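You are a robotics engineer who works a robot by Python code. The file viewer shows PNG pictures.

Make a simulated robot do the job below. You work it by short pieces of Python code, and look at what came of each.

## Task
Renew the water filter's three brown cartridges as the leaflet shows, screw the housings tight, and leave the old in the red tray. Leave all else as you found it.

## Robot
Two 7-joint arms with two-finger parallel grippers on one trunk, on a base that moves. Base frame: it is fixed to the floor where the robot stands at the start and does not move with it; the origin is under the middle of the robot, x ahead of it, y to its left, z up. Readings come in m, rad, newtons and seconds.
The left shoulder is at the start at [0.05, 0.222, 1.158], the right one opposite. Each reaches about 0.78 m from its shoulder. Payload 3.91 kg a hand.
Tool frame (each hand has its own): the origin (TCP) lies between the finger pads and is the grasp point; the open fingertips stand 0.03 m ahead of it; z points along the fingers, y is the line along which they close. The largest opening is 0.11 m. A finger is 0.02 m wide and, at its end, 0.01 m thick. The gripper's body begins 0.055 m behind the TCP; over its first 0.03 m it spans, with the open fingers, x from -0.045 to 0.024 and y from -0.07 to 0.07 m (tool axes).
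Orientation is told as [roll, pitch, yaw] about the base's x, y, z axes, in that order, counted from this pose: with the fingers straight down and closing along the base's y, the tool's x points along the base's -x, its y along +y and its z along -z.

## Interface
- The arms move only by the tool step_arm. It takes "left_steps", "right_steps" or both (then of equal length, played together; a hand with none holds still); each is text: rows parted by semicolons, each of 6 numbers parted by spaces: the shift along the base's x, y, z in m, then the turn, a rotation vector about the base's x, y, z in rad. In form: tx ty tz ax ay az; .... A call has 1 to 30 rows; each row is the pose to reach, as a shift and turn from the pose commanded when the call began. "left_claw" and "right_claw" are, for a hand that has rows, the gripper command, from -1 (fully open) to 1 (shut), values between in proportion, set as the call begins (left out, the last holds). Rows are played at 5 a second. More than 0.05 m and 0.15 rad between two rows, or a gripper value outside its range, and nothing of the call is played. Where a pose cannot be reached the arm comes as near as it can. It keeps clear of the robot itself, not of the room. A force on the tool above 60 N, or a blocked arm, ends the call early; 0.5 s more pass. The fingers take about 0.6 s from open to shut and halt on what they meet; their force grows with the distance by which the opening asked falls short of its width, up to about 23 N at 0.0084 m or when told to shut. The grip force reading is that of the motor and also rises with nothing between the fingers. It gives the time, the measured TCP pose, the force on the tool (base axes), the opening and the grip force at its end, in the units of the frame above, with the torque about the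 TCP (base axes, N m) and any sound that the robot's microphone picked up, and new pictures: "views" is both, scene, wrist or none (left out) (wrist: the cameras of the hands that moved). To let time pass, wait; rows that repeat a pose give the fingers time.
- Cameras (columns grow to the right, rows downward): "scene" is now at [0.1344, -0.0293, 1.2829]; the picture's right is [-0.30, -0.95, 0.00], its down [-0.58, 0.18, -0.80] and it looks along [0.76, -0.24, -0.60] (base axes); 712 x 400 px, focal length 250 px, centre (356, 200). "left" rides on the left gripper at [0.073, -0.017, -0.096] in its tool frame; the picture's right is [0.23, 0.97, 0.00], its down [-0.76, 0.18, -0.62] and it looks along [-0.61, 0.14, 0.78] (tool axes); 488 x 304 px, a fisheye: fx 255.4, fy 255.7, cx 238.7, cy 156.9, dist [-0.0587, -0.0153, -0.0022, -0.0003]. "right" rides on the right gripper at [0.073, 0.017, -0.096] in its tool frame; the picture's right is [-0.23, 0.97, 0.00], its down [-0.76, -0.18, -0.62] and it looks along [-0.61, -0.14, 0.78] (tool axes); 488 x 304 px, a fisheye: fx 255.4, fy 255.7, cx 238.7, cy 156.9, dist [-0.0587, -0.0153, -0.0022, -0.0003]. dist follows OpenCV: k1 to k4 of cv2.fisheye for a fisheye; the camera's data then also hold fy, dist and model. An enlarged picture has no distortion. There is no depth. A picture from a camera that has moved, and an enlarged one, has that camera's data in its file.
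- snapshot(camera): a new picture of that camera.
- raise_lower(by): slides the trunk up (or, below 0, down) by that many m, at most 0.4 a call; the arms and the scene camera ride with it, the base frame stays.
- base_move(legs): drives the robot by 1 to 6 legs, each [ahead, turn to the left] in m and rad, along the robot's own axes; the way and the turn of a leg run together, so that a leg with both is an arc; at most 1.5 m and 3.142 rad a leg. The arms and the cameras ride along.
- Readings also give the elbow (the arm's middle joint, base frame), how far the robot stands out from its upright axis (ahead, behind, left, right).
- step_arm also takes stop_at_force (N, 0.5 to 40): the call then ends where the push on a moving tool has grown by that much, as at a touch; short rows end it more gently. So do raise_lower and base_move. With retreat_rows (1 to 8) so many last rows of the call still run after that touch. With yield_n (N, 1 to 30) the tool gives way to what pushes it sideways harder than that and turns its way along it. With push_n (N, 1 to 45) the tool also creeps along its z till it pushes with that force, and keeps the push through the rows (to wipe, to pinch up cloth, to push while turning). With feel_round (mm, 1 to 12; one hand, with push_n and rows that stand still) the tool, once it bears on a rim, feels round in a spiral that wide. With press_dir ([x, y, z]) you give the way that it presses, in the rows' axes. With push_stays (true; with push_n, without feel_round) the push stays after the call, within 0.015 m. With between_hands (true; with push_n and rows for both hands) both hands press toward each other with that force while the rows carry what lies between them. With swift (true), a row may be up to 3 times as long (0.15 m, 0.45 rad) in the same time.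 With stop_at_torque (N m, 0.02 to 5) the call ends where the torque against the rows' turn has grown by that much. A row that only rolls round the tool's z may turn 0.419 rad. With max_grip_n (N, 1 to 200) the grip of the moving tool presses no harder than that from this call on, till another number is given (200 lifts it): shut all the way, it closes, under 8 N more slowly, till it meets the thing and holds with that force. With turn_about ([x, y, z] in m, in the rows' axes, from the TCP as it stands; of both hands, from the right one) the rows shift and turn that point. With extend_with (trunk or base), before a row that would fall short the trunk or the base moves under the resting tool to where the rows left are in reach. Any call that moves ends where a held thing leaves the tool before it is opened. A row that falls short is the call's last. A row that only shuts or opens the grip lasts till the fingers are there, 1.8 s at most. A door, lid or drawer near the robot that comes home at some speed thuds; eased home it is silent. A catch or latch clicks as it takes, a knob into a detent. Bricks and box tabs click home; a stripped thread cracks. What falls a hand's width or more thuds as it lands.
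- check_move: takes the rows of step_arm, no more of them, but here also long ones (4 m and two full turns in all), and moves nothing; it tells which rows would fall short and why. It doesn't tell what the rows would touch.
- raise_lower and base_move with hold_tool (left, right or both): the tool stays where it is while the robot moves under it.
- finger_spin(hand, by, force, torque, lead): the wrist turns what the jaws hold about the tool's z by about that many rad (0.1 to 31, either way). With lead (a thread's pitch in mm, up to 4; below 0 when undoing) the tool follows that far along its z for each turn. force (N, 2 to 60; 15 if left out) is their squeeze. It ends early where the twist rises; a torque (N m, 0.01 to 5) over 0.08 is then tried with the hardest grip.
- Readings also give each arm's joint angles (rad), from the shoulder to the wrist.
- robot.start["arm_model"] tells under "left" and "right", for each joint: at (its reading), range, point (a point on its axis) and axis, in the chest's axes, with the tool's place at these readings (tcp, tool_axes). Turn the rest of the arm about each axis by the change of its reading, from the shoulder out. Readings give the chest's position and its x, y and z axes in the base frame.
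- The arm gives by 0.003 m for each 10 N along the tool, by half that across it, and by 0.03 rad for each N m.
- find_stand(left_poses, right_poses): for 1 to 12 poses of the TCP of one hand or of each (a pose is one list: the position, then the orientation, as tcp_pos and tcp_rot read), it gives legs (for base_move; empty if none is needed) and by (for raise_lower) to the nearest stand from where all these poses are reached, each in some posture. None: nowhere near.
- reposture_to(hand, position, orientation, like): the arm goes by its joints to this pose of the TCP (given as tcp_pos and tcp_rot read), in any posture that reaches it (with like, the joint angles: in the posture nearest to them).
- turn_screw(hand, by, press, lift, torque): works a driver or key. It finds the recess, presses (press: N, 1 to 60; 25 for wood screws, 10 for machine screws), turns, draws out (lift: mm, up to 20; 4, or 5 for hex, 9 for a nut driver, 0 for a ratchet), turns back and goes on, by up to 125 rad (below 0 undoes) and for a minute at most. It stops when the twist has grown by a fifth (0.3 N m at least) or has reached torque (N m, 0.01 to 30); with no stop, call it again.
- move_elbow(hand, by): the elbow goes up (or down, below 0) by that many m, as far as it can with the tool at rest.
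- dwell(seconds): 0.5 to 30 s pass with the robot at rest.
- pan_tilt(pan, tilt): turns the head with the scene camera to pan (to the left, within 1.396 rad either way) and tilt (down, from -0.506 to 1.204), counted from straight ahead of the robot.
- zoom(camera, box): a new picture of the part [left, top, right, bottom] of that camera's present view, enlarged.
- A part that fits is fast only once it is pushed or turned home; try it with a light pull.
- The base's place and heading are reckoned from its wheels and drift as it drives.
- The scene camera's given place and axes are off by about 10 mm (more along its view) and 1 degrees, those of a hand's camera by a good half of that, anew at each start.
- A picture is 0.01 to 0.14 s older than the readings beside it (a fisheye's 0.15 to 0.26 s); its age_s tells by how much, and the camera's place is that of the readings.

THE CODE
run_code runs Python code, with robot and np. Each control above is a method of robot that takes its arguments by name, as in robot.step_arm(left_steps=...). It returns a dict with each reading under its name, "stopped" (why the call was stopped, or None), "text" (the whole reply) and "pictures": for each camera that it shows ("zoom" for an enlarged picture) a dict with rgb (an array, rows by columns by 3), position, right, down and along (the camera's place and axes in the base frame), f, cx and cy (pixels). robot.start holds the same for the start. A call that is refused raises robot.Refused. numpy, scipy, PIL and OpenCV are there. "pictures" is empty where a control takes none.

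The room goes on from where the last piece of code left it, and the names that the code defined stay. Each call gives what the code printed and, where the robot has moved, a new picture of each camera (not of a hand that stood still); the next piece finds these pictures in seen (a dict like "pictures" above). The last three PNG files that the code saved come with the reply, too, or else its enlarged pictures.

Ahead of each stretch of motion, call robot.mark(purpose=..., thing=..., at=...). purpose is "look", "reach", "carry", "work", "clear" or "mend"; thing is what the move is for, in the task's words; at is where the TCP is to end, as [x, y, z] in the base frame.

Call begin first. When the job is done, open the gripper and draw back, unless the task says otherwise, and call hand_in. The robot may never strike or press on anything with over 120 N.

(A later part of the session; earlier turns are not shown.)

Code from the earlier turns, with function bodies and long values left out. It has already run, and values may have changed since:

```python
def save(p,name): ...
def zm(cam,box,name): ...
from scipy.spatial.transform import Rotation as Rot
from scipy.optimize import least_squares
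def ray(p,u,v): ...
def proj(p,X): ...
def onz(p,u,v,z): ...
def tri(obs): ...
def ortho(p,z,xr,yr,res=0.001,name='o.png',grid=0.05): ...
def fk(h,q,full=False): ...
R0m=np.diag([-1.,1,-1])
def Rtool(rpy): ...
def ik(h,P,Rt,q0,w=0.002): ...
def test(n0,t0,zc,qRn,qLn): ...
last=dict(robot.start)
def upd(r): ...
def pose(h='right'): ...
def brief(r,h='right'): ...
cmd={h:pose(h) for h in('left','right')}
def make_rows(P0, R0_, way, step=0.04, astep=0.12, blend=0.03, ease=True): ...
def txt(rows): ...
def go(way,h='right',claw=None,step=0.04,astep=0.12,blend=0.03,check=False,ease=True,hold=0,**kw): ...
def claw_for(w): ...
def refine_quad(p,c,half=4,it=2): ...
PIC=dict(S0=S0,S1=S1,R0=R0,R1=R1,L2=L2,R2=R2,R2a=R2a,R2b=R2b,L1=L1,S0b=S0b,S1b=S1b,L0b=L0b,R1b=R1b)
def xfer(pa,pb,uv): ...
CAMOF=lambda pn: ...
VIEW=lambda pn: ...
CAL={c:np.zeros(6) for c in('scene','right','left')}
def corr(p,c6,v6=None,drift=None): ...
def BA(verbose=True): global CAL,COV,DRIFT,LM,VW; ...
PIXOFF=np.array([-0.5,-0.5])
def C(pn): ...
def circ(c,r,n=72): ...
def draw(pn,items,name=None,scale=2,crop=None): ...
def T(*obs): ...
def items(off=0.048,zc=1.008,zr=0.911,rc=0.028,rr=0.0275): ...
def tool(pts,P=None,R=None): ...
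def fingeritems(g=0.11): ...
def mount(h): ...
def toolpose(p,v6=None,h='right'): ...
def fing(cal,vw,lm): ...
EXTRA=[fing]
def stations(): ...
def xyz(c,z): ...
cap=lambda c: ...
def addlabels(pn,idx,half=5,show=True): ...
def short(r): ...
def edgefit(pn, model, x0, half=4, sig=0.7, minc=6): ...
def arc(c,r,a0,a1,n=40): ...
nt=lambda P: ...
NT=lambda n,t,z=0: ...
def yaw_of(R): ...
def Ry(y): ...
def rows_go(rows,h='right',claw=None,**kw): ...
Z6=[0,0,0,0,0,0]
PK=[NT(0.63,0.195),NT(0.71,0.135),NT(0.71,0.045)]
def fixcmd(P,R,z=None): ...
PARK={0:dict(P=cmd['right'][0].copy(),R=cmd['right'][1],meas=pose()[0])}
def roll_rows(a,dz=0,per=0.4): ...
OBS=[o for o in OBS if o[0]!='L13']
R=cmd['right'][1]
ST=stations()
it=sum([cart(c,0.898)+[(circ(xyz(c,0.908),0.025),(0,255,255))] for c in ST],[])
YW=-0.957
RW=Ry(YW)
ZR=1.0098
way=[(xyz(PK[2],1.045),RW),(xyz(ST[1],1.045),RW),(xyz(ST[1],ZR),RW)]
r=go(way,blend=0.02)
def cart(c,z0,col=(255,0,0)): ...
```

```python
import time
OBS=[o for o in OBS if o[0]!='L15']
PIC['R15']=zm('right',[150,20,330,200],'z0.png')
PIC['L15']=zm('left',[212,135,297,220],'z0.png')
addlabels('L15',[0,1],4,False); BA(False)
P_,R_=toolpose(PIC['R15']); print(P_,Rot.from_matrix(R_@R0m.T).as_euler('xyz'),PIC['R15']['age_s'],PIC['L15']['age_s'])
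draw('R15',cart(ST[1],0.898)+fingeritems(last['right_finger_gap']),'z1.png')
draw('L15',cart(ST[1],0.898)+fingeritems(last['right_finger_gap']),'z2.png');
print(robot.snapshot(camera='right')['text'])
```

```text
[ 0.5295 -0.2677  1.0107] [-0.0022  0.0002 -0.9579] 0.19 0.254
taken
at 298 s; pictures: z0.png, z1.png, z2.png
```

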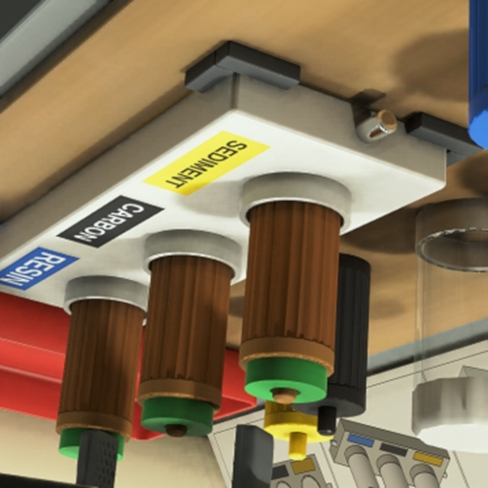

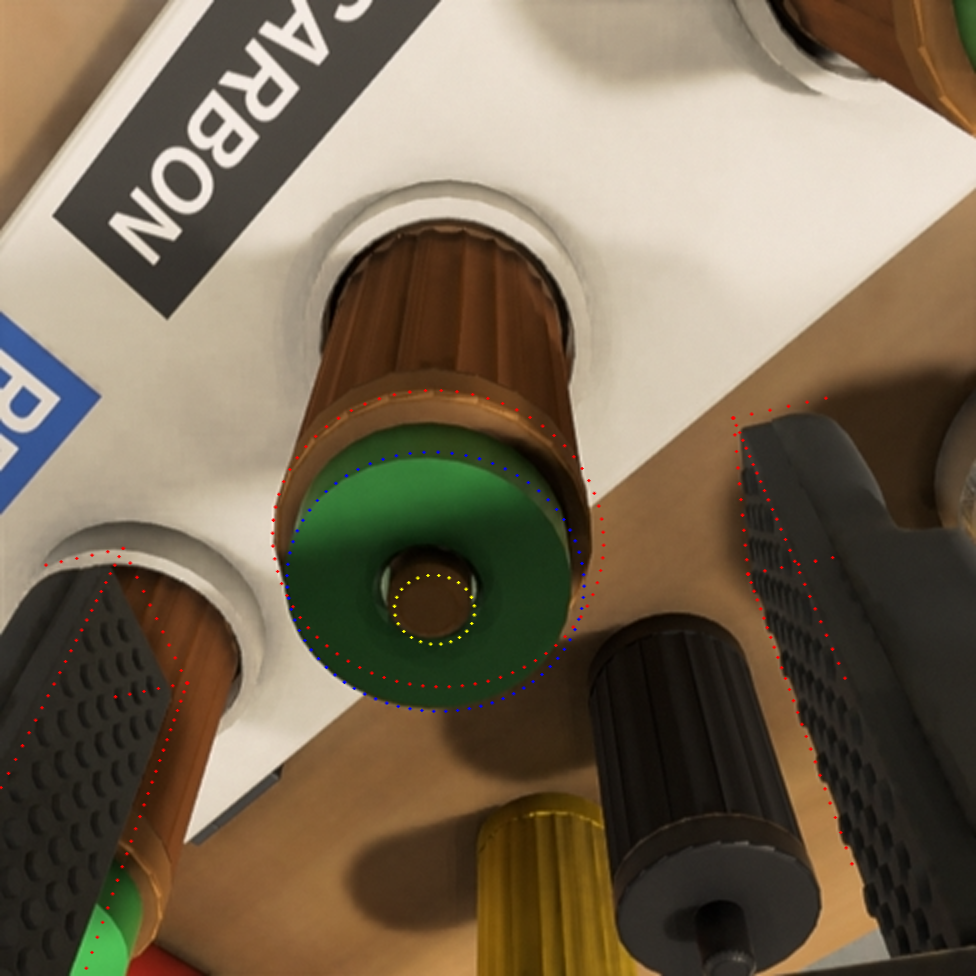

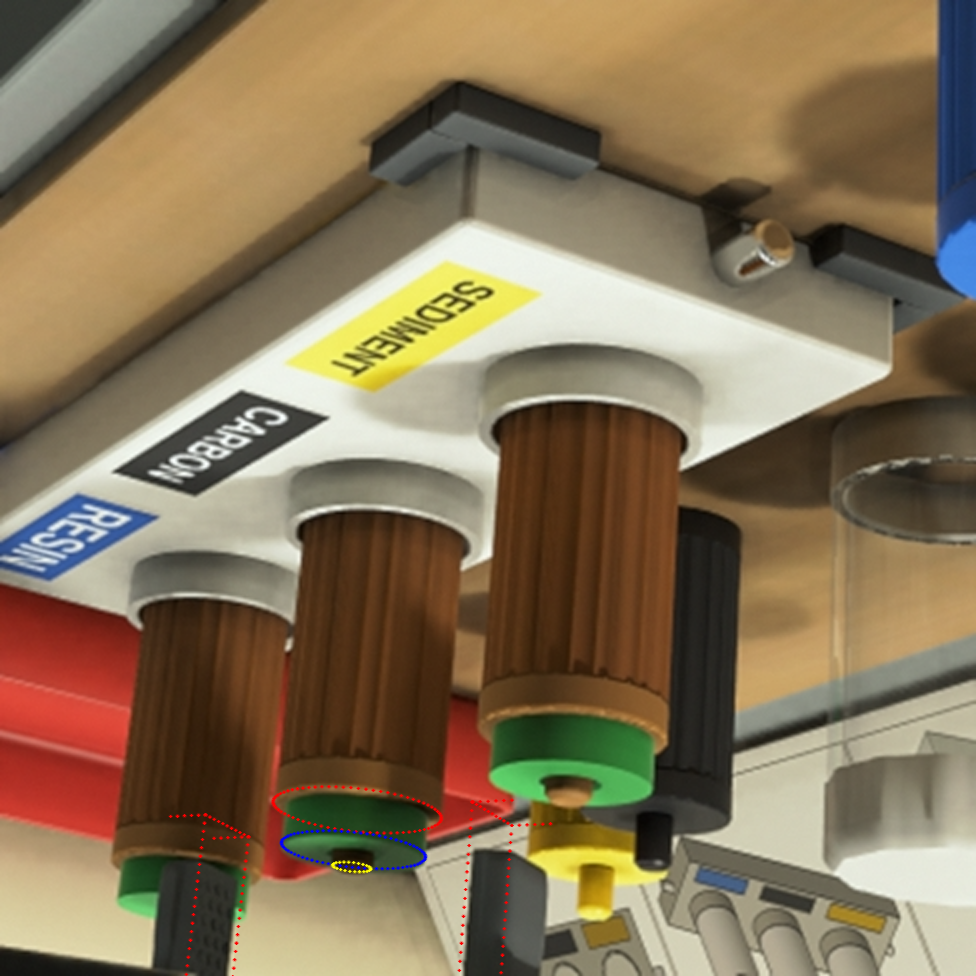

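```python
def settle():
    r=upd(robot.dwell(seconds=0.5)); brief(r); print('   err',pose()[0]-cmd['right'][0],'meanF',r.get('right_mean force'),'chest',r['chest position']); return r
settle()
OBS=[o for o in OBS if o[0]!='L15']
PIC['R15']=zm('right',[150,20,330,200],'z0.png')
PIC['L15']=zm('left',[212,135,297,220],'z0.png')
addlabels('L15',[0,1],4,False); BA(False)
P_,R_=toolpose(PIC['R15']); print(P_,Rot.from_matrix(R_@R0m.T).as_euler('xyz'),PIC['R15']['age_s'],PIC['L15']['age_s'])
draw('R15',cart(ST[1],0.898)+fingeritems(last['right_finger_gap']),'z1.png')
draw('L15',cart(ST[1],0.898)+fingeritems(last['right_finger_gap']),'z2.png');
```

```text
t 299.0 stop: None | pos [0.5287, -0.2671, 1.0119] rot [-0.002, 0.002, -0.96] F [0.5, 0.5, -0.5] T [0.0, -0.02, 0.01] gap 0.0721 gf 0.1 q [1.353, 1.185, -1.326, 2.159, -1.613, 1.651, -1.222]
   err [-0.0011  0.      0.0021] meanF [0.09, 0.23, -0.31] chest [0.1706, 0.002, 1.2019]
[ 0.5295 -0.2678  1.0109] [-0.0027  0.0005 -0.9579] 0.165 0.23
at 299 s; pictures: scene, z0.png, z1.png, z2.png
```

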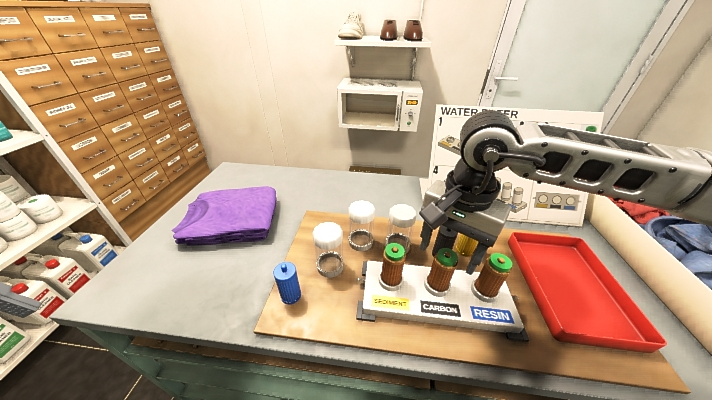

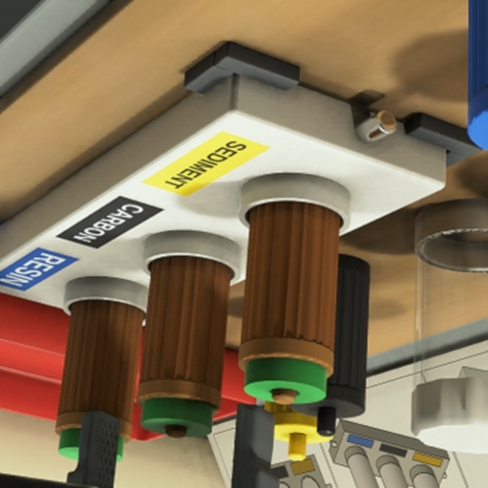

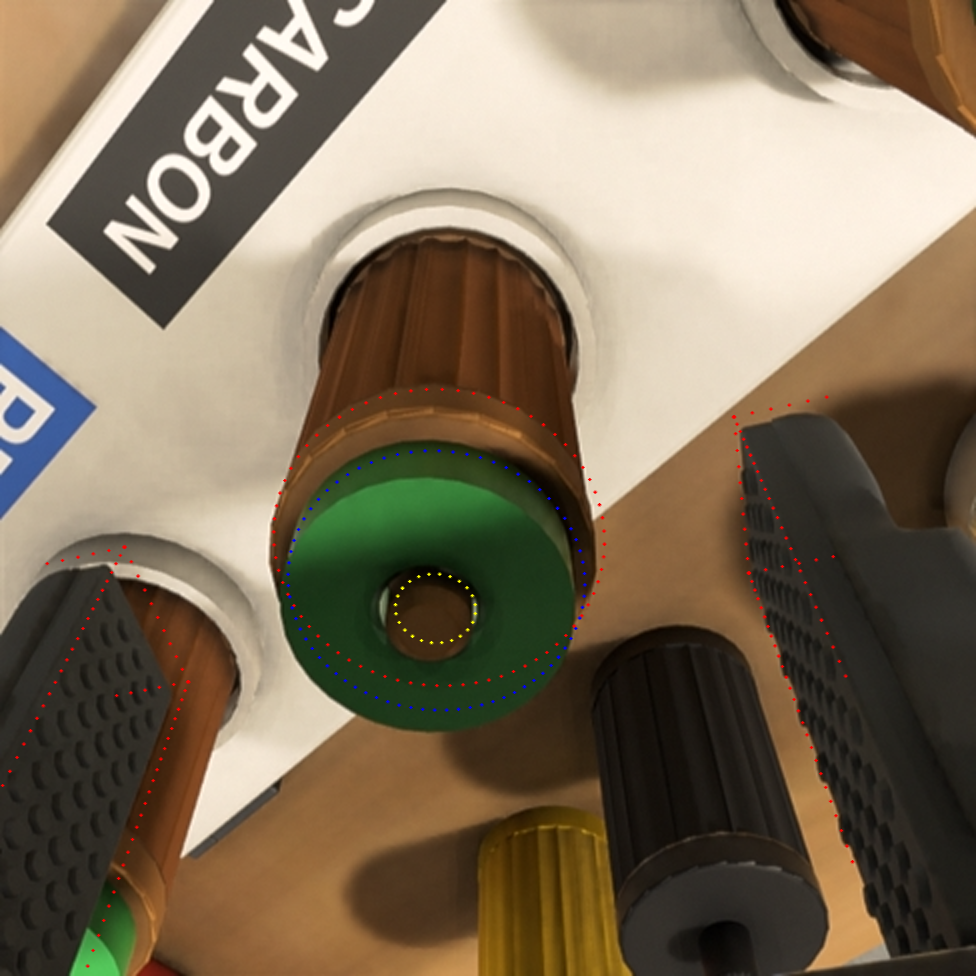

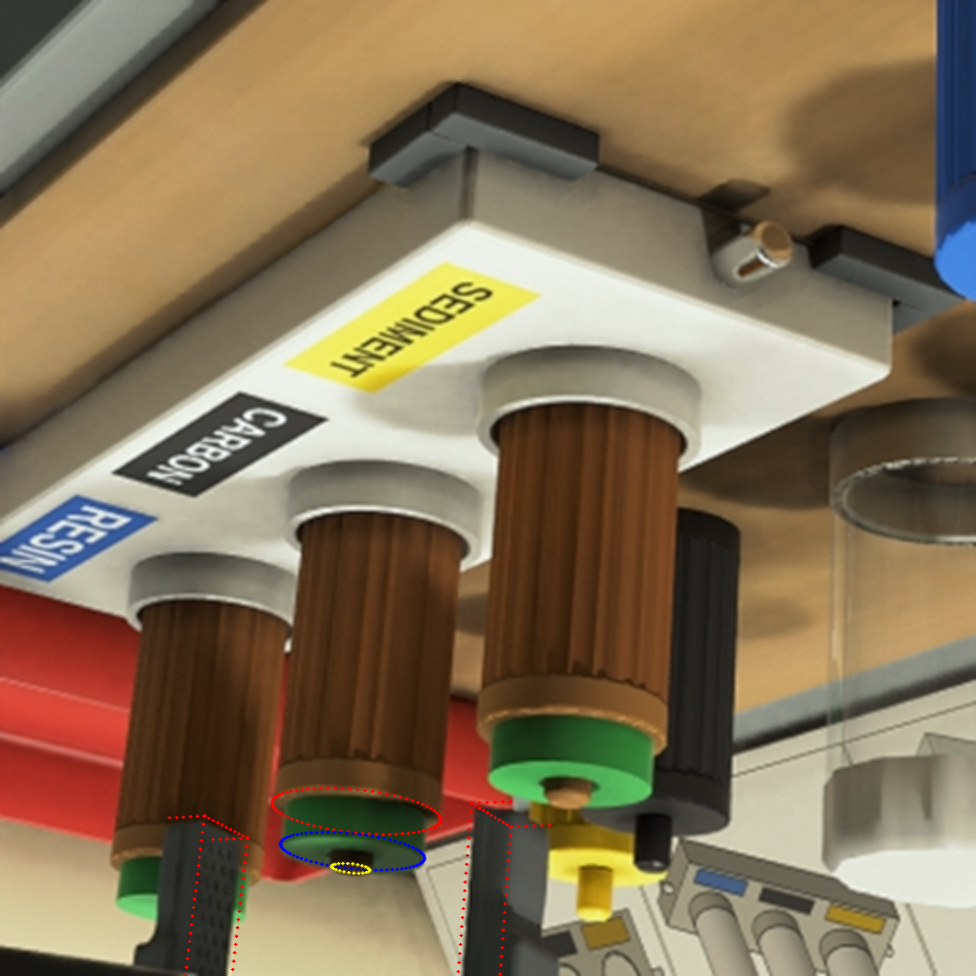

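```python
PIC['R15a']=zm('right',[85,0,255,150],'z1.png')
PIC['R15b']=zm('right',[270,0,400,110],'z2.png')
PIC['R15f']=zm('right',[130,70,320,150],'z3.png')
PIC['S15']=zm('scene',[365,215,525,325],'z0.png')
addlabels('R15a',[1,2],9); addlabels('S15',[0,1,2],3,False)
for pn in ('R15a','R15b','R15f'): print(pn,PIC[pn]['f'])
```

```text
R15a 1 [[-2.3, 5.3], [-1.5, 5.0], [-1.1, 4.5], [-1.9, 5.1]]
R15a 2 [[-1.2, 4.6], [-2.9, 7.5], [12.9, -11.3], [-0.9, 4.5]]
R15a 494.2
R15b 565.6
R15f 584.9
at 299 s; pictures: z2.png, z3.png, z0.png
```

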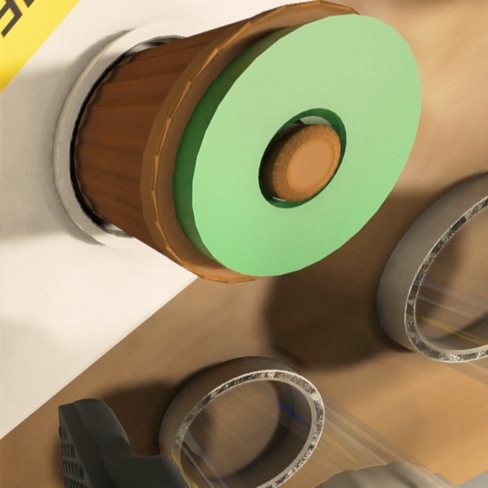

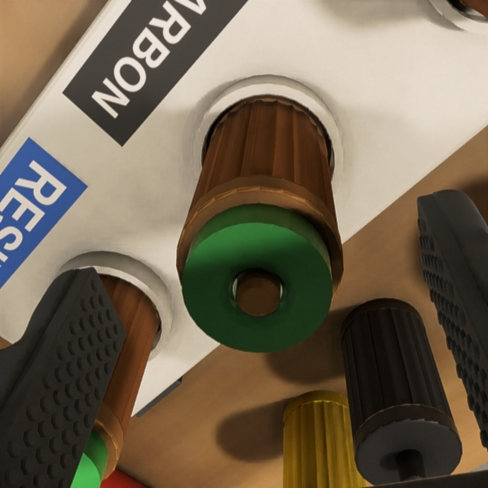

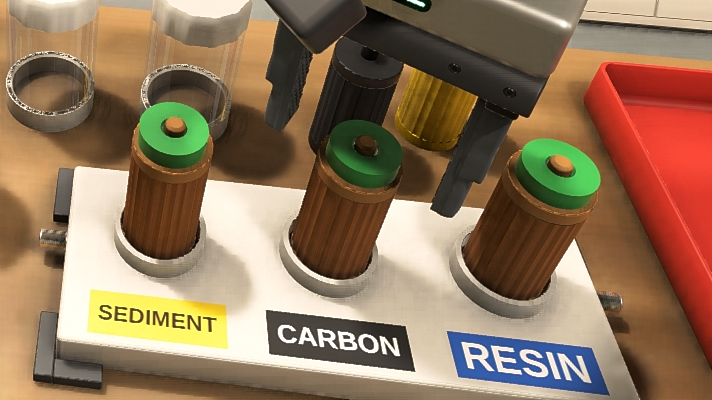

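```python
OBS=[o for o in OBS if not(o[0]=='R15a' and o[1] in('lab21','lab22'))]
def fitcirc(pn,c0,r,a0=0,a1=6.283,half=5,freer=True,n=60,minc=6):
    z=c0[2]
    if freer: x,e=edgefit(pn,lambda x:arc([x[0],x[1],z],x[2],a0,a1,n),[c0[0],c0[1],r],half=half,minc=minc)
    else:
        x,e=edgefit(pn,lambda x:arc([x[0],x[1],z],r,a0,a1,n),[c0[0],c0[1]],half=half,minc=minc); x=np.r_[x,r]
    return np.array([x[0],x[1],z]),x[2],e
RC={}
for pn,i,guess in (('R15',1,(214,302)),('R15b',0,(307,146)),('R13',1,(428,78)),('R14a',0,None),('R14a',1,None),('S15',0,None),('S15',1,None),('S15',2,None),('S14',0,None),('S14',1,None),('S14',2,None),('L15',0,None),('L15',1,None)):
    c0=xyz(ST[i],0.987)
    if guess is not None and pn=='R15': c0=onz(C(pn),*guess,0.987)
    c,rr,e=fitcirc(pn,c0,0.017,half=4 if pn[0]!='R' else 9)
    c,rr,e=fitcirc(pn,c,rr,half=3)
    print(pn,i,c-xyz(ST[i],0.987),round(rr,4),round(e,2)); RC[(pn,i)]=(c,rr)
for pn in('R15','R15b','R14a'):
    draw(pn,[(circ(c,rr),(255,0,0)) for k,(c,rr) in RC.items() if k[0]==pn],{'R15':'z1.png','R15b':'z2.png','R14a':'z3.png'}[pn])
```

```text
R15 1 [ 0.0002 -0.0034  0.    ] 0.0172 0.35
R15b 0 [ 0.001  -0.0002  0.    ] 0.0172 0.19
R13 1 [ 0.0004 -0.0006  0.    ] 0.0172 0.29
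R14a 0 [-0.0019  0.0001  0.    ] 0.0174 0.14
R14a 1 [-0.0028 -0.0037  0.    ] 0.0174 0.23
S15 0 [0.0013 0.0007 0.    ] 0.0171 0.24
S15 1 [ 0.0009 -0.0014  0.    ] 0.017 0.29
S15 2 [ 0.0008 -0.0011  0.    ] 0.017 0.11
S14 0 [0.0011 0.0005 0.    ] 0.017 0.26
S14 1 [ 0.0007 -0.0017  0.    ] 0.017 0.15
S14 2 [ 0.0005 -0.0011  0.    ] 0.0169 0.23
L15 0 [ 0.0011 -0.002   0.    ] 0.0171 0.29
L15 1 [ 0.0003 -0.0041  0.    ] 0.017 0.47
at 299 s; pictures: z1.png, z2.png, z3.png
```

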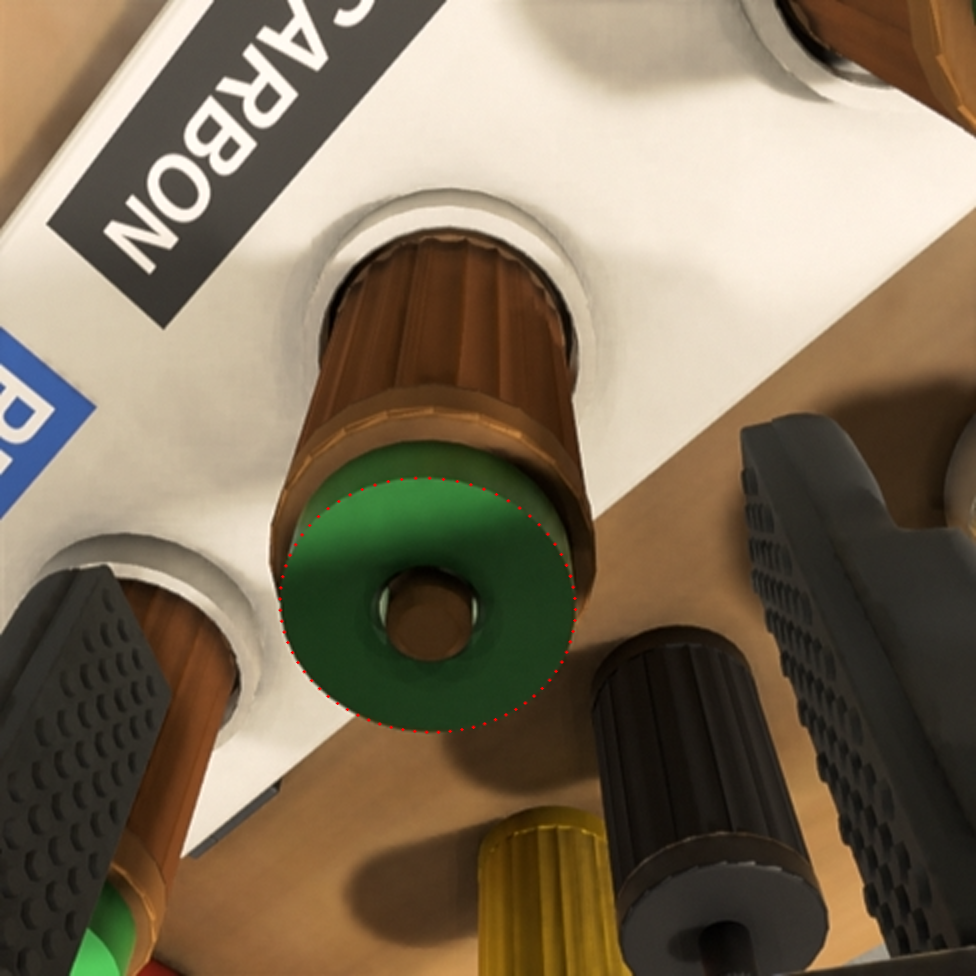

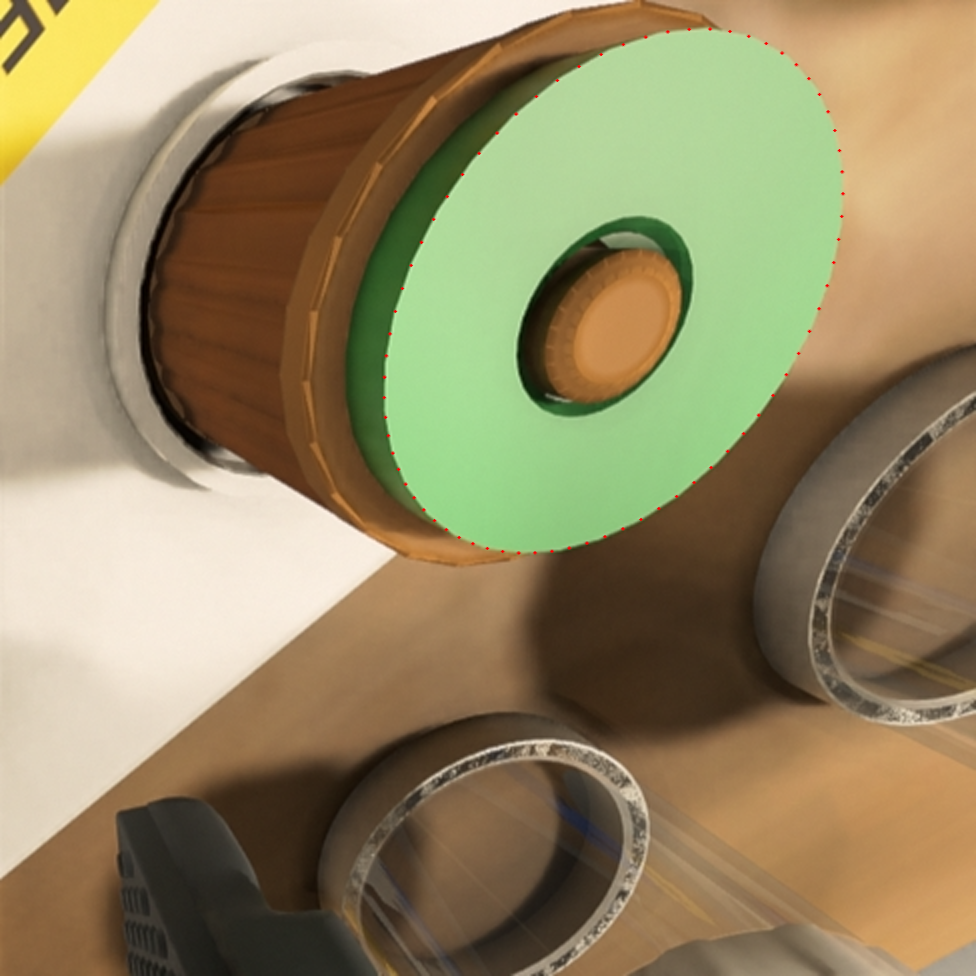

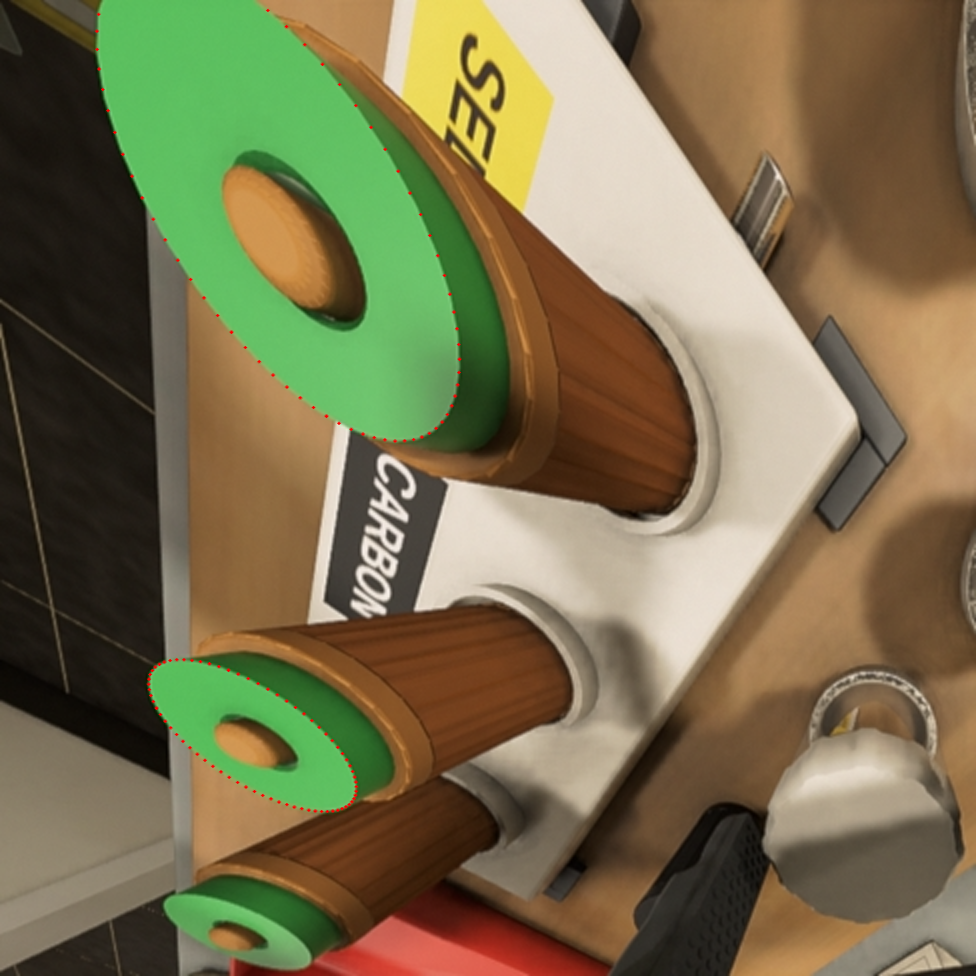

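```python
for (pn,i),(c,rr) in RC.items():
    u,v=proj(C(pn),c)[0]+PIXOFF; OBS.append((pn,'ring%d'%i,u,v,0.8))
LAG={'R1':3,'R2':3,'R3':8,'L2':4,'L1':3,'S1':2,'R8':8,'R12':8}
import inspect
def BA(verbose=True):
    global CAL,VW,LM,DRIFT
    views=sorted({VIEW(o[0]) for o in OBS}); lms=sorted({o[1] for o in OBS if not o[1].startswith('lab')})
    cams=['scene','right','left']
    x0=[CAL[c] for c in cams]+[DRIFT]+[VW.get(v,np.zeros(6)) for v in views]+[LM['_f']]
    for l in lms: x0.append(LM[l] if l in LM else tri([(C(o[0]),o[2],o[3]) for o in OBS if o[1]==l])[0])
    x0=np.concatenate(x0)
    def unpack(x):
        cal={c:x[6*i:6*i+6] for i,c in enumerate(cams)}; dr=x[18:21]; k=21
        vw={v:x[k+6*i:k+6*i+6] for i,v in enumerate(views)}; k+=6*len(views)
        f=x[k:k+7]; k+=7
        lm={l:x[k+3*i:k+3*i+3] for i,l in enumerate(lms)}
        n=np.array([np.cos(f[3]),np.sin(f[3]),0]); t=np.array([-n[1],n[0],0])
        for i in range(3):
            for j,(a,b) in enumerate([(-1,1),(-1,-1),(1,-1),(1,1)]):
                lm['lab%d%d'%(i,j)]=f[:3]+t*((1-i)*f[4]+b*f[5]/2)+n*a*f[6]/2
        lm['_f']=f
        return cal,dr,vw,lm
    names=sorted({o[0] for o in OBS}); G={pn:[o for o in OBS if o[0]==pn] for pn in names}
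    UV={pn:np.array([o[2:5] for o in G[pn]],float) for pn in names}
    def parts(x):
        cal,dr,vw,lm=unpack(x); out=[]
        for pn in names:
            pc=corr(PIC[pn],cal[CAMOF(pn)],vw[VIEW(pn)],dr if VIEW(pn)[1:]=='0' else None)
            out.append(((proj(pc,np.array([lm[o[1]] for o in G[pn]]))+PIXOFF-UV[pn][:,:2])/UV[pn][:,2:]).ravel())
        out+= [cal['scene']/np.array([.005,.005,.009,.01,.01,.01]),cal['right']/np.array([.004,.004,.006,.006,.006,.006]),cal['left']/np.array([.004,.004,.006,.006,.006,.006]),dr/np.array([.002,.002,.003])]
        out+= [vw[v]/np.array([.0007]*3+[.0013]*3)/LAG.get(v,1) for v in views]
        for fn in EXTRA: out.append(fn(cal,vw,lm))
        return out
    s=least_squares(lambda x:np.concatenate(parts(x)),x0,x_scale=0.002,loss='soft_l1',f_scale=2.0,max_nfev=25)
    CAL,DRIFT,VW,LM=unpack(s.x); sd=np.sqrt(np.diag(np.linalg.inv(s.jac.T@s.jac))); c2,d2,v2,l2=unpack(sd)
    if verbose:
        print('cost',s.cost,'n',len(s.fun))
        for c in cams: print(c,CAL[c],'+-',c2[c])
        print('filter',LM['_f'],l2['_f'])
        for l in lms: print(l,LM[l],l2[l])
        for pn,e in zip(names,parts(s.x)): print(pn,'rms %.2f'%np.sqrt(np.mean(e**2)),VW[VIEW(pn)])
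FO=[('R2f','R2',.11,1,1,175,334,2.5),('R2f','R2',.11,-1,1,172,588,2.5),('R2g','R2',.11,1,-1,675,278,2.5),('R2g','R2',.11,-1,-1,802,490,2.5),
('R15','R15',.0721,1,1,741,427,1.5),('R15','R15',.0721,1,-1,108,565,1.5),('R15','R15',.0721,-1,-1,172,688,1.5),
('L15','R15',.0721,1,-1,203,822,1.5),('L15','R15',.0721,-1,-1,245,843,1.5),('L15','R15',.0721,1,1,470,807,1.5),
('S15','R15',.0721,1,1,2*279,2*130,2),('S15','R15',.0721,1,-1,2*431,2*209,2)]
def fing(cal,vw,lm):
    out=[]
    for pn,rv,g,sx,sy,u,v,s in FO:
        P,R=toolpose(PIC[rv],vw[rv]); X=P+R@np.array([sx*0.0097,sy*(g/2+0.001),0.0295])
        out.append((proj(corr(PIC[pn],cal[CAMOF(pn)],vw[VIEW(pn)]),X)[0]-np.array([u,v])/2)/s)
    out.append([(lm['_f'][4]-0.09)/0.0001])
    return np.concatenate(out)
EXTRA=[fing]
BA(); print(fing(CAL,VW,LM)); ST=stations(); print(ST)
print(toolpose(PIC['R15'],VW['R15'])[0])
```

```text
cost 25.67502763296103 n 654
scene [-0.0015  0.0004 -0.0035 -0.0049  0.0032 -0.0104] +- [0.0012 0.0015 0.001  0.0031 0.0024 0.0015]
right [ 0.0057  0.002   0.0091 -0.0028 -0.0006 -0.0022] +- [0.0003 0.0003 0.0003 0.0023 0.0019 0.0017]
left [ 0.0021 -0.0005  0.0019 -0.009   0.0035 -0.0036] +- [0.0013 0.001  0.0014 0.0014 0.0021 0.0021]
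filter [ 0.486  -0.248   0.8983 -0.4235  0.09    0.0698  0.0238] [0.0004 0.0004 0.0005 0.0018 0.0001 0.0001 0.0001]
blk [ 0.6137 -0.3353  0.9647] [0.0019 0.0013 0.002 ]
blue [0.6032 0.0096 0.9696] [0.0033 0.001  0.0027]
ring0 [ 0.567  -0.1847  0.9883] [0.0004 0.0004 0.0005]
ring1 [ 0.5297 -0.2687  0.9882] [0.0004 0.0004 0.0005]
ring2 [0.2873 0.0004 1.3577] [1.6273 2.7775 2.9289]
yel [ 0.6096 -0.3976  0.9641] [0.0012 0.0012 0.0013]
L0b rms 0.27 [-0.0001 -0.     -0.0001 -0.      0.0002  0.    ]
L1 rms 0.28 [ 0.0003 -0.0013  0.0001 -0.0011 -0.0005  0.0011]
L13 rms 0.20 [-0.0005 -0.     -0.     -0.0003  0.0006 -0.0005]
L14 rms 0.17 [ 0.0001  0.     -0.0001  0.     -0.      0.0005]
L15 rms 0.20 [ 0.0002 -0.     -0.0001  0.0001 -0.0002  0.0004]
L2 rms 0.19 [-0.0001 -0.0008 -0.0002  0.0004  0.0004  0.0033]
L4 rms 0.23 [-0.0001 -0.0001  0.     -0.0002  0.0001  0.0002]
L5 rms 0.37 [ 0.0004  0.0002  0.0001 -0.0001 -0.0004 -0.0004]
L9 rms 0.24 [ 0.0001 -0.      0.0001 -0.0001 -0.0002 -0.0003]
R0 rms 0.20 [-0.0001  0.0001  0.0001  0.0001 -0.0001  0.    ]
R1 rms 0.23 [-0.0011 -0.0003  0.0009  0.0002  0.0014  0.0019]
R13 rms 0.21 [-0.     -0.0009 -0.0001 -0.0004  0.0001 -0.0004]
R14a rms 0.14 [ 0.0002  0.     -0.0004  0.     -0.0001 -0.0001]
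R15 rms 0.14 [-0.      0.001  -0.      0.0005 -0.0001 -0.0003]
R15a rms 0.31 [-0.      0.001  -0.      0.0005 -0.0001 -0.0003]
R15b rms 0.06 [-0.      0.001  -0.      0.0005 -0.0001 -0.0003]
R2 rms 0.26 [ 0.     -0.0001  0.0003 -0.0021  0.0011  0.0009]
R2a rms 0.32 [ 0.     -0.0001  0.0003 -0.0021  0.0011  0.0009]
R2b rms 0.11 [ 0.     -0.0001  0.0003 -0.0021  0.0011  0.0009]
R3 rms 0.19 [-0.0005  0.0003  0.0035 -0.002   0.0018  0.0067]
R4 rms 0.28 [-0.      0.      0.0002  0.     -0.      0.0004]
S0 rms 0.22 [ 0.0002 -0.0001 -0.     -0.     -0.0001  0.0001]
S0b rms 0.21 [ 0.0002 -0.0001 -0.     -0.     -0.0001  0.0001]
S1 rms 0.16 [-0.0002  0.0002 -0.     -0.0003  0.0001  0.0008]
S13 rms 0.15 [-0.     -0.      0.0001  0.     -0.0001 -0.0004]
S14 rms 0.16 [ 0.     -0.0001  0.      0.0001 -0.0002 -0.0006]
S15 rms 0.16 [-0.     -0.0001  0.      0.0001 -0.0001 -0.0008]
S2 rms 0.16 [-0.      0.0001  0.     -0.0001  0.0001  0.0004]
S3 rms 0.14 [-0.      0.0001 -0.0001 -0.0001  0.0002  0.0006]
S4 rms 0.16 [-0.      0.0001 -0.     -0.0001  0.0002  0.0005]
[ 0.1712 -0.1999  0.3674 -0.0518 -0.0994 -0.12    0.0695  0.6766 -0.3836
  0.0941  0.1898 -0.6445  0.1737  1.8098 -0.902  -0.3469 -0.9214 -0.3339
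  1.7063 -0.0509  0.8141  1.4713 -0.6429  0.3869  0.0564]
[array([ 0.5667, -0.1857,  0.8983]), array([ 0.5298, -0.2677,  0.8983]), array([ 0.4928, -0.3498,  0.8983])]
[ 0.5294 -0.2668  1.0108]
at 299 s; pictures: none, as the robot has not moved
```

```python
OBS=[o for o in OBS if o[1]!='ring2']
robot.mark(purpose='work',thing='green ring on the old CARBON cartridge (pull off)',at=list(xyz(ST[1],1.025)))
r=rows_go([[0.0003,-0.0019,-0.001,0,0,0]]*4,claw=1)
print(r.get('right_mean force'))
PIC['R16']=zm('right',[150,20,330,200],'z0.png')
r=rows_go([[0,0,0.002*i,0,0,0] for i in range(1,9)],stop_at_force=2.5)
settle()
PIC['L17']=zm('left',[212,135,297,220],'z2.png')
PIC['R17']=zm('right',[150,20,330,200],'z1.png')
```

```text
t 299.8 stop: None | pos [0.5293, -0.2682, 1.0097] rot [-0.002, 0.002, -0.96] F [-0.4, 0.4, 0.5] T [-0.03, -0.03, -0.02] gap 0.033 gf 22.7 q [1.349, 1.189, -1.326, 2.155, -1.616, 1.649, -1.23]
   err [-0.0008  0.0008  0.0009] ['right_mean force: [0.27, 0.01, 0.91]']
[0.27, 0.01, 0.91]
t 301.8 stop: None | pos [0.5297, -0.2693, 1.0256] rot [0.0, 0.002, -0.96] F [0.6, -0.5, -0.5] T [-0.01, -0.03, 0.02] gap 0.033 gf 23.0 q [1.379, 1.189, -1.302, 2.155, -1.578, 1.686, -1.229]
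   err [-0.0004 -0.0003  0.0008] []
t 302.3 stop: None | pos [0.5297, -0.2693, 1.0254] rot [-0.002, 0.002, -0.96] F [0.4, 0.2, -0.9] T [0.01, 0.0, 0.02] gap 0.033 gf 22.6 q [1.379, 1.189, -1.302, 2.155, -1.578, 1.686, -1.229]
   err [-0.0004 -0.0003  0.0006] meanF [0.16, -0.1, -0.05] chest [0.1706, 0.002, 1.2019]
at 302 s; pictures: scene, right, z0.png, z2.png, z1.png
```

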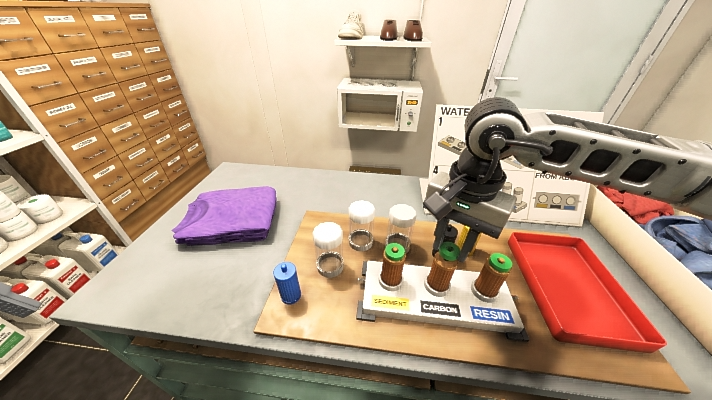

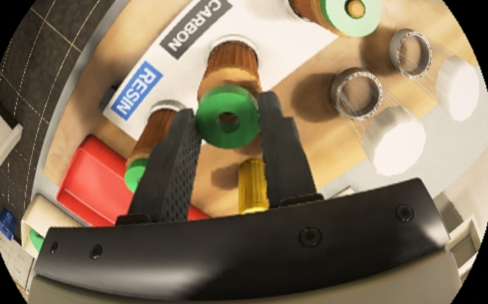

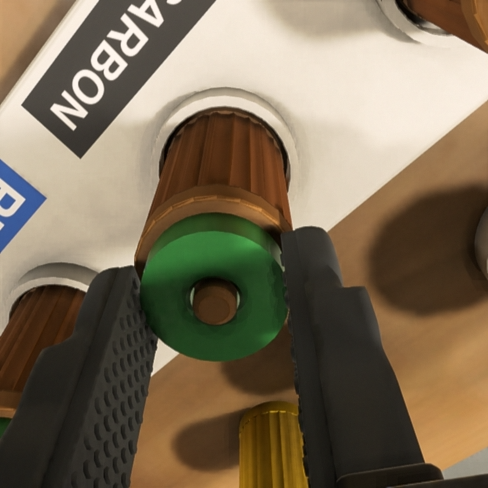

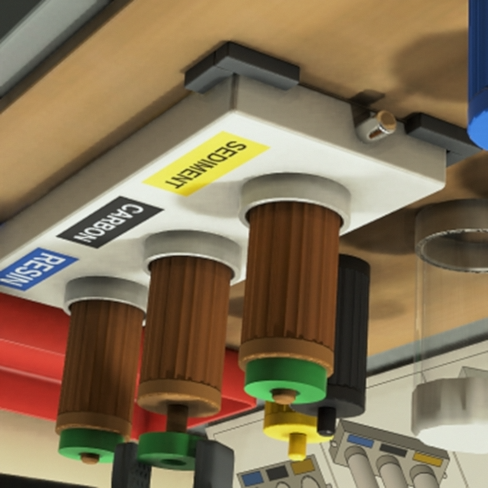

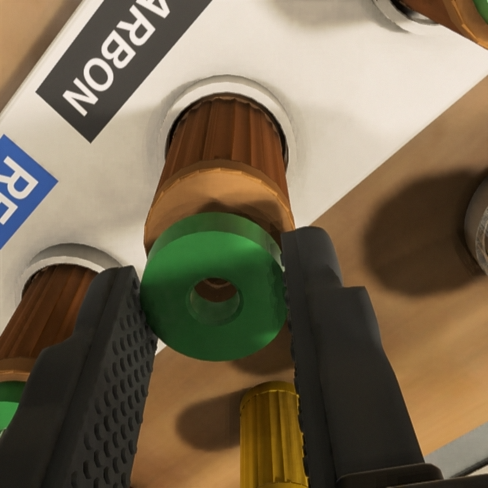

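```python
P,R=cmd['right']
RINGP=xyz(PK[2],1.0135)
robot.mark(purpose='carry',thing='green ring (lay it aside on a parked housing)',at=list(RINGP))
r=go([(xyz(P,1.045),RW),(xyz(PK[2],1.045),RW),(xyz(PK[2],1.019),RW)],blend=0.018)
r=rows_go([[0,0,-0.002*i,0,0,0] for i in range(1,6)],stop_at_force=2)
assert r['stopped']
fixcmd(PK[2],RW,last['right_tcp_pos'][2]-0.0007); RINGP=cmd['right'][0].copy()
robot.mark(purpose='clear',thing='green ring',at=list(xyz(PK[2],1.04)))
r=rows_go([Z6],claw=claw_for(0.058))
ZC=0.976
CARB=np.array([0.5298,-0.2683,0])
robot.mark(purpose='reach',thing='old brown cartridge at CARBON',at=list(xyz(CARB,ZC)))
r=go([(xyz(PK[2],1.042),RW),(xyz(CARB,1.042),RW),(xyz(CARB,ZC),RW)],blend=0.018,hold=1)
PIC['R18']=zm('right',[150,20,330,200],'z1.png')
PIC['S18']=zm('scene',[365,195,525,325],'z2.png')
```

```text
t 303.9 stop: None | pos [0.6661, -0.2509, 1.0187] rot [0.0, 0.003, -0.96] F [0.1, -0.6, 0.1] T [0.02, -0.02, -0.06] gap 0.033 gf 23.2 q [1.429, 0.81, -1.347, 1.543, -1.67, 1.689, -1.468]
   err [ 0.0001 -0.0009 -0.0003]
time: 305.5
right_tcp_pos: [0.665, -0.2507, 1.014]
right_tcp_rot: [-0.002, 0.001, -0.958]
right_force: [0.7, 0.4, -0.3]
right_wrist_torque: [0.0, 0.0, 0.01]
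right_finger_gap: 0.033
right_finger_force: 23.2
right_joint angles: [1.419, 0.81, -1.351, 1.552, -1.677, 1.679, -1.463]
right joints allow a turn about the tool's z of: [4.538, -1.396]
stopped in row 5 (right hand): the force on the tool changed by as much as was asked; the commanded pose now lies on the row's line, as far along as the tool got
t 306.1 stop: None | pos [0.665, -0.2508, 1.0139] rot [-0.002, 0.001, -0.958] F [-0.3, 0.8, 0.2] T [-0.01, -0.02, 0.02] gap 0.0578 gf 0.1 q [1.419, 0.81, -1.351, 1.552, -1.677, 1.679, -1.463]
   err [-0.001  -0.0008  0.0006] ['right_mean force: [-0.28, -0.28, -0.07]']
t 308.1 stop: None | pos [0.5302, -0.2691, 0.9762] rot [-0.002, 0.001, -0.958] F [0.4, -0.4, -0.3] T [0.0, -0.01, 0.02] gap 0.0578 gf 0.1 q [1.253, 1.182, -1.346, 2.143, -1.707, 1.578, -1.237]
   err [ 0.0004 -0.0008  0.0002]
at 308 s; pictures: scene, right, z1.png, z2.png
```

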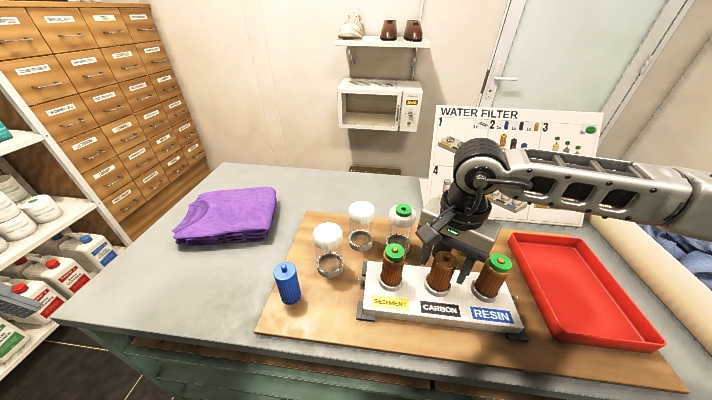

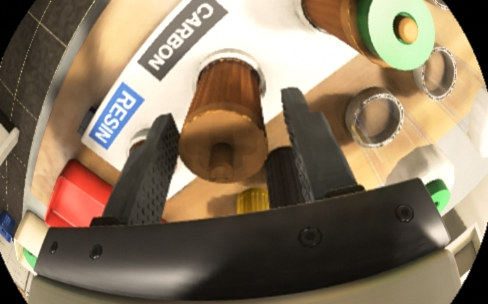

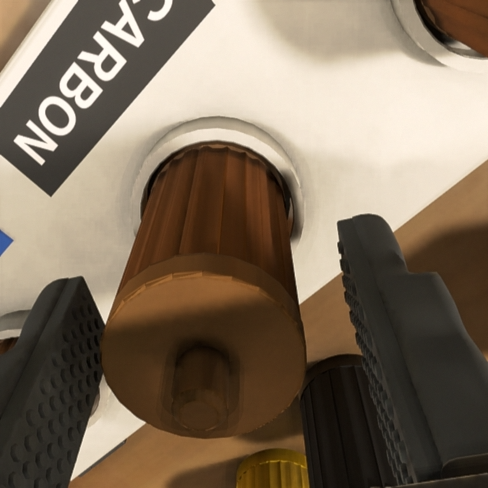

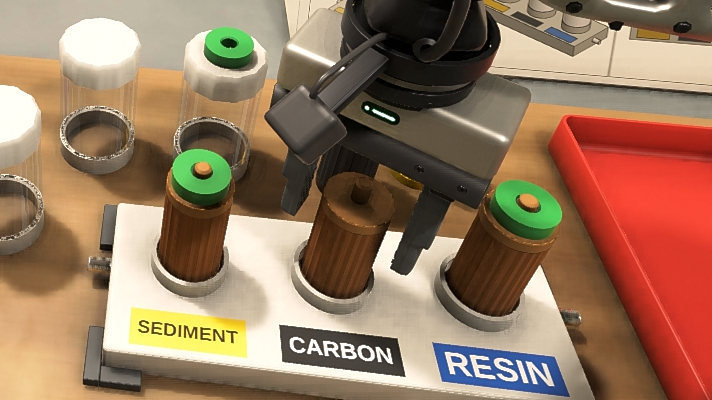

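```python
robot.mark(purpose='work',thing='old brown cartridge at CARBON (pull out)',at=list(xyz(CARB,ZC+0.024)))
r=rows_go([Z6],claw=1)
settle()
PIC['R19']=zm('right',[150,20,330,200],'z1.png')
r=rows_go([[0,0,0.003*i,0,0,0] for i in range(1,9)],stop_at_force=2.5)
settle()
PIC['L20']=zm('left',[212,135,297,220],'z2.png')
PIC['R20']=zm('right',[150,20,330,200],'z3.png')
```

```text
t 309.1 stop: None | pos [0.5302, -0.269, 0.9763] rot [-0.002, 0.001, -0.958] F [-0.3, 0.1, -0.3] T [0.01, -0.01, 0.02] gap 0.0388 gf 22.7 q [1.253, 1.182, -1.346, 2.143, -1.707, 1.578, -1.239]
   err [ 0.0004 -0.0007  0.0003] ['right_mean force: [-0.25, 0.1, -0.05]']
t 309.6 stop: None | pos [0.5302, -0.269, 0.9763] rot [-0.002, 0.001, -0.958] F [-0.5, -0.4, -1.0] T [0.01, -0.01, -0.02] gap 0.0388 gf 23.3 q [1.253, 1.182, -1.346, 2.143, -1.707, 1.578, -1.239]
   err [ 0.0004 -0.0007  0.0003] meanF [0.1, 0.28, -0.02] chest [0.1712, 0.0014, 1.2032]
t 311.6 stop: None | pos [0.5295, -0.2692, 0.9991] rot [-0.002, 0.001, -0.958] F [0.2, -0.5, -0.5] T [-0.01, 0.0, -0.02] gap 0.0388 gf 23.4 q [1.297, 1.185, -1.307, 2.152, -1.648, 1.635, -1.234]
   err [-0.0003 -0.0009 -0.0009] []
t 312.1 stop: None | pos [0.5296, -0.2691, 0.999] rot [-0.002, 0.001, -0.958] F [0.0, 0.1, -0.6] T [-0.04, 0.0, -0.02] gap 0.0388 gf 22.9 q [1.297, 1.185, -1.307, 2.152, -1.649, 1.635, -1.234]
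   err [-0.0002 -0.0008 -0.001 ] meanF [-0.19, 0.23, -0.74] chest [0.1712, 0.0013, 1.2032]
at 312 s; pictures: scene, right, z1.png, z2.png, z3.png
```

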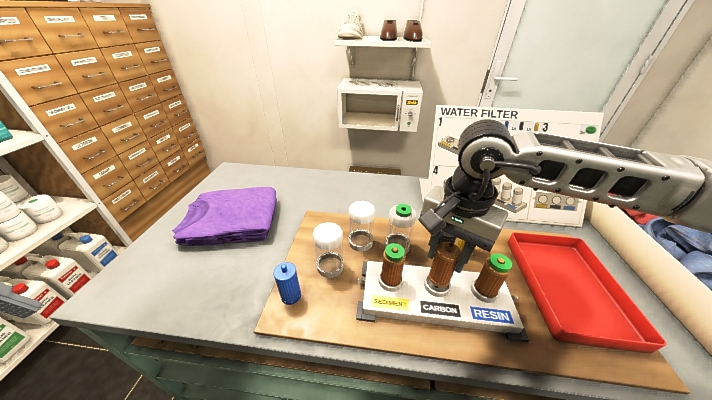

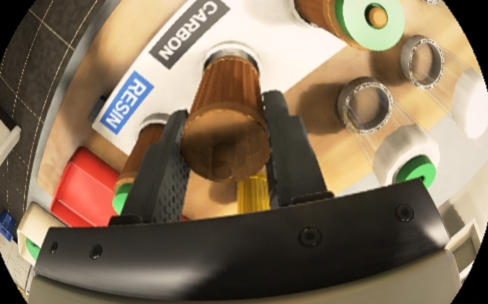

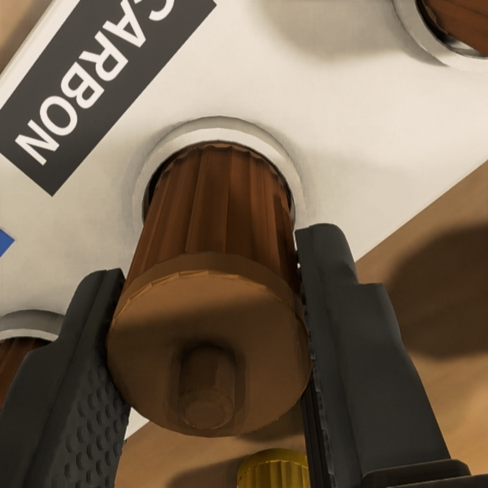

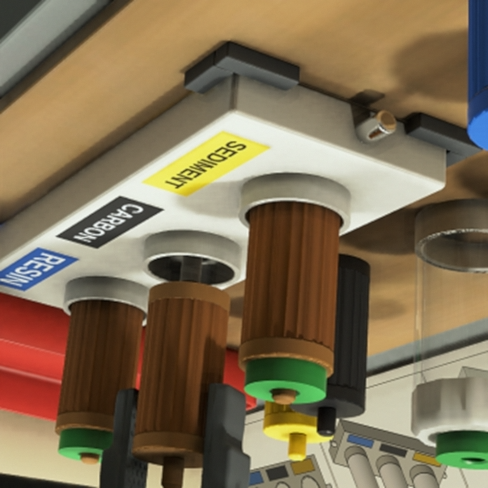

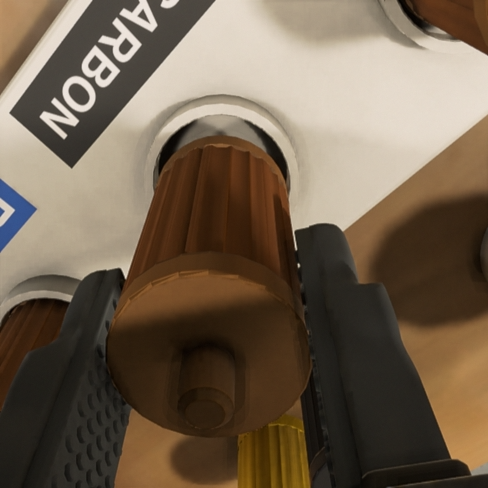

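```python
TR=[NT(0.64,-0.29),NT(0.705,-0.29),NT(0.575,-0.29)]; print(TR)
draw('S1w',[(circ(xyz(c,0.875),0.02),(255,255,0)) for c in TR],'z1.png',scale=1)
P,R=cmd['right']
way=[(xyz(P,1.088),RW),(xyz(TR[1],1.088),RW),(xyz(TR[1],0.963),RW)]
t=go(way,check=True,blend=0.025); assert 'every row' in t
robot.mark(purpose='carry',thing='old brown cartridge from CARBON (into the red tray)',at=list(xyz(TR[1],0.953)))
r=go(way,blend=0.025)
PIC['S21']=zm('scene',[365,215,525,325],'z2.png')
r=rows_go([[0,0,-0.002*i,0,0,0] for i in range(1,9)],stop_at_force=2.5)
assert r['stopped']
fixcmd(TR[1],RW)
PIC['R21']=zm('right',[120,0,360,215],'z3.png')
```

```text
[array([ 0.4649, -0.5269,  0.    ]), array([ 0.5241, -0.5535,  0.    ]), array([ 0.4056, -0.5002,  0.    ])]
14 every row is in reach
t 315.3 stop: None | pos [0.5238, -0.5523, 0.9617] rot [-0.002, 0.001, -0.958] F [-0.7, 0.2, -1.4] T [0.03, 0.01, 0.03] gap 0.0388 gf 22.8 q [1.147, 1.566, -1.319, 1.518, -1.564, 1.401, -2.234]
   err [-0.0003  0.0012 -0.0013]
time: 317.2
right_tcp_pos: [0.5235, -0.5538, 0.9539]
right_tcp_rot: [-0.002, 0.001, -0.958]
right_force: [0.3, 0.1, 0.6]
right_wrist_torque: [0.0, -0.01, 0.0]
right_finger_gap: 0.0388
right_finger_force: 23.0
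right_joint angles: [1.133, 1.559, -1.326, 1.511, -1.564, 1.379, -2.234]
right joints allow a turn about the tool's z of: [5.236, -0.698]
stopped in row 7 (right hand): the force on the tool changed by as much as was asked; the commanded pose now lies on the row's line, as far along as the tool got
at 317 s; pictures: scene, right, z1.png, z2.png, z3.png
```

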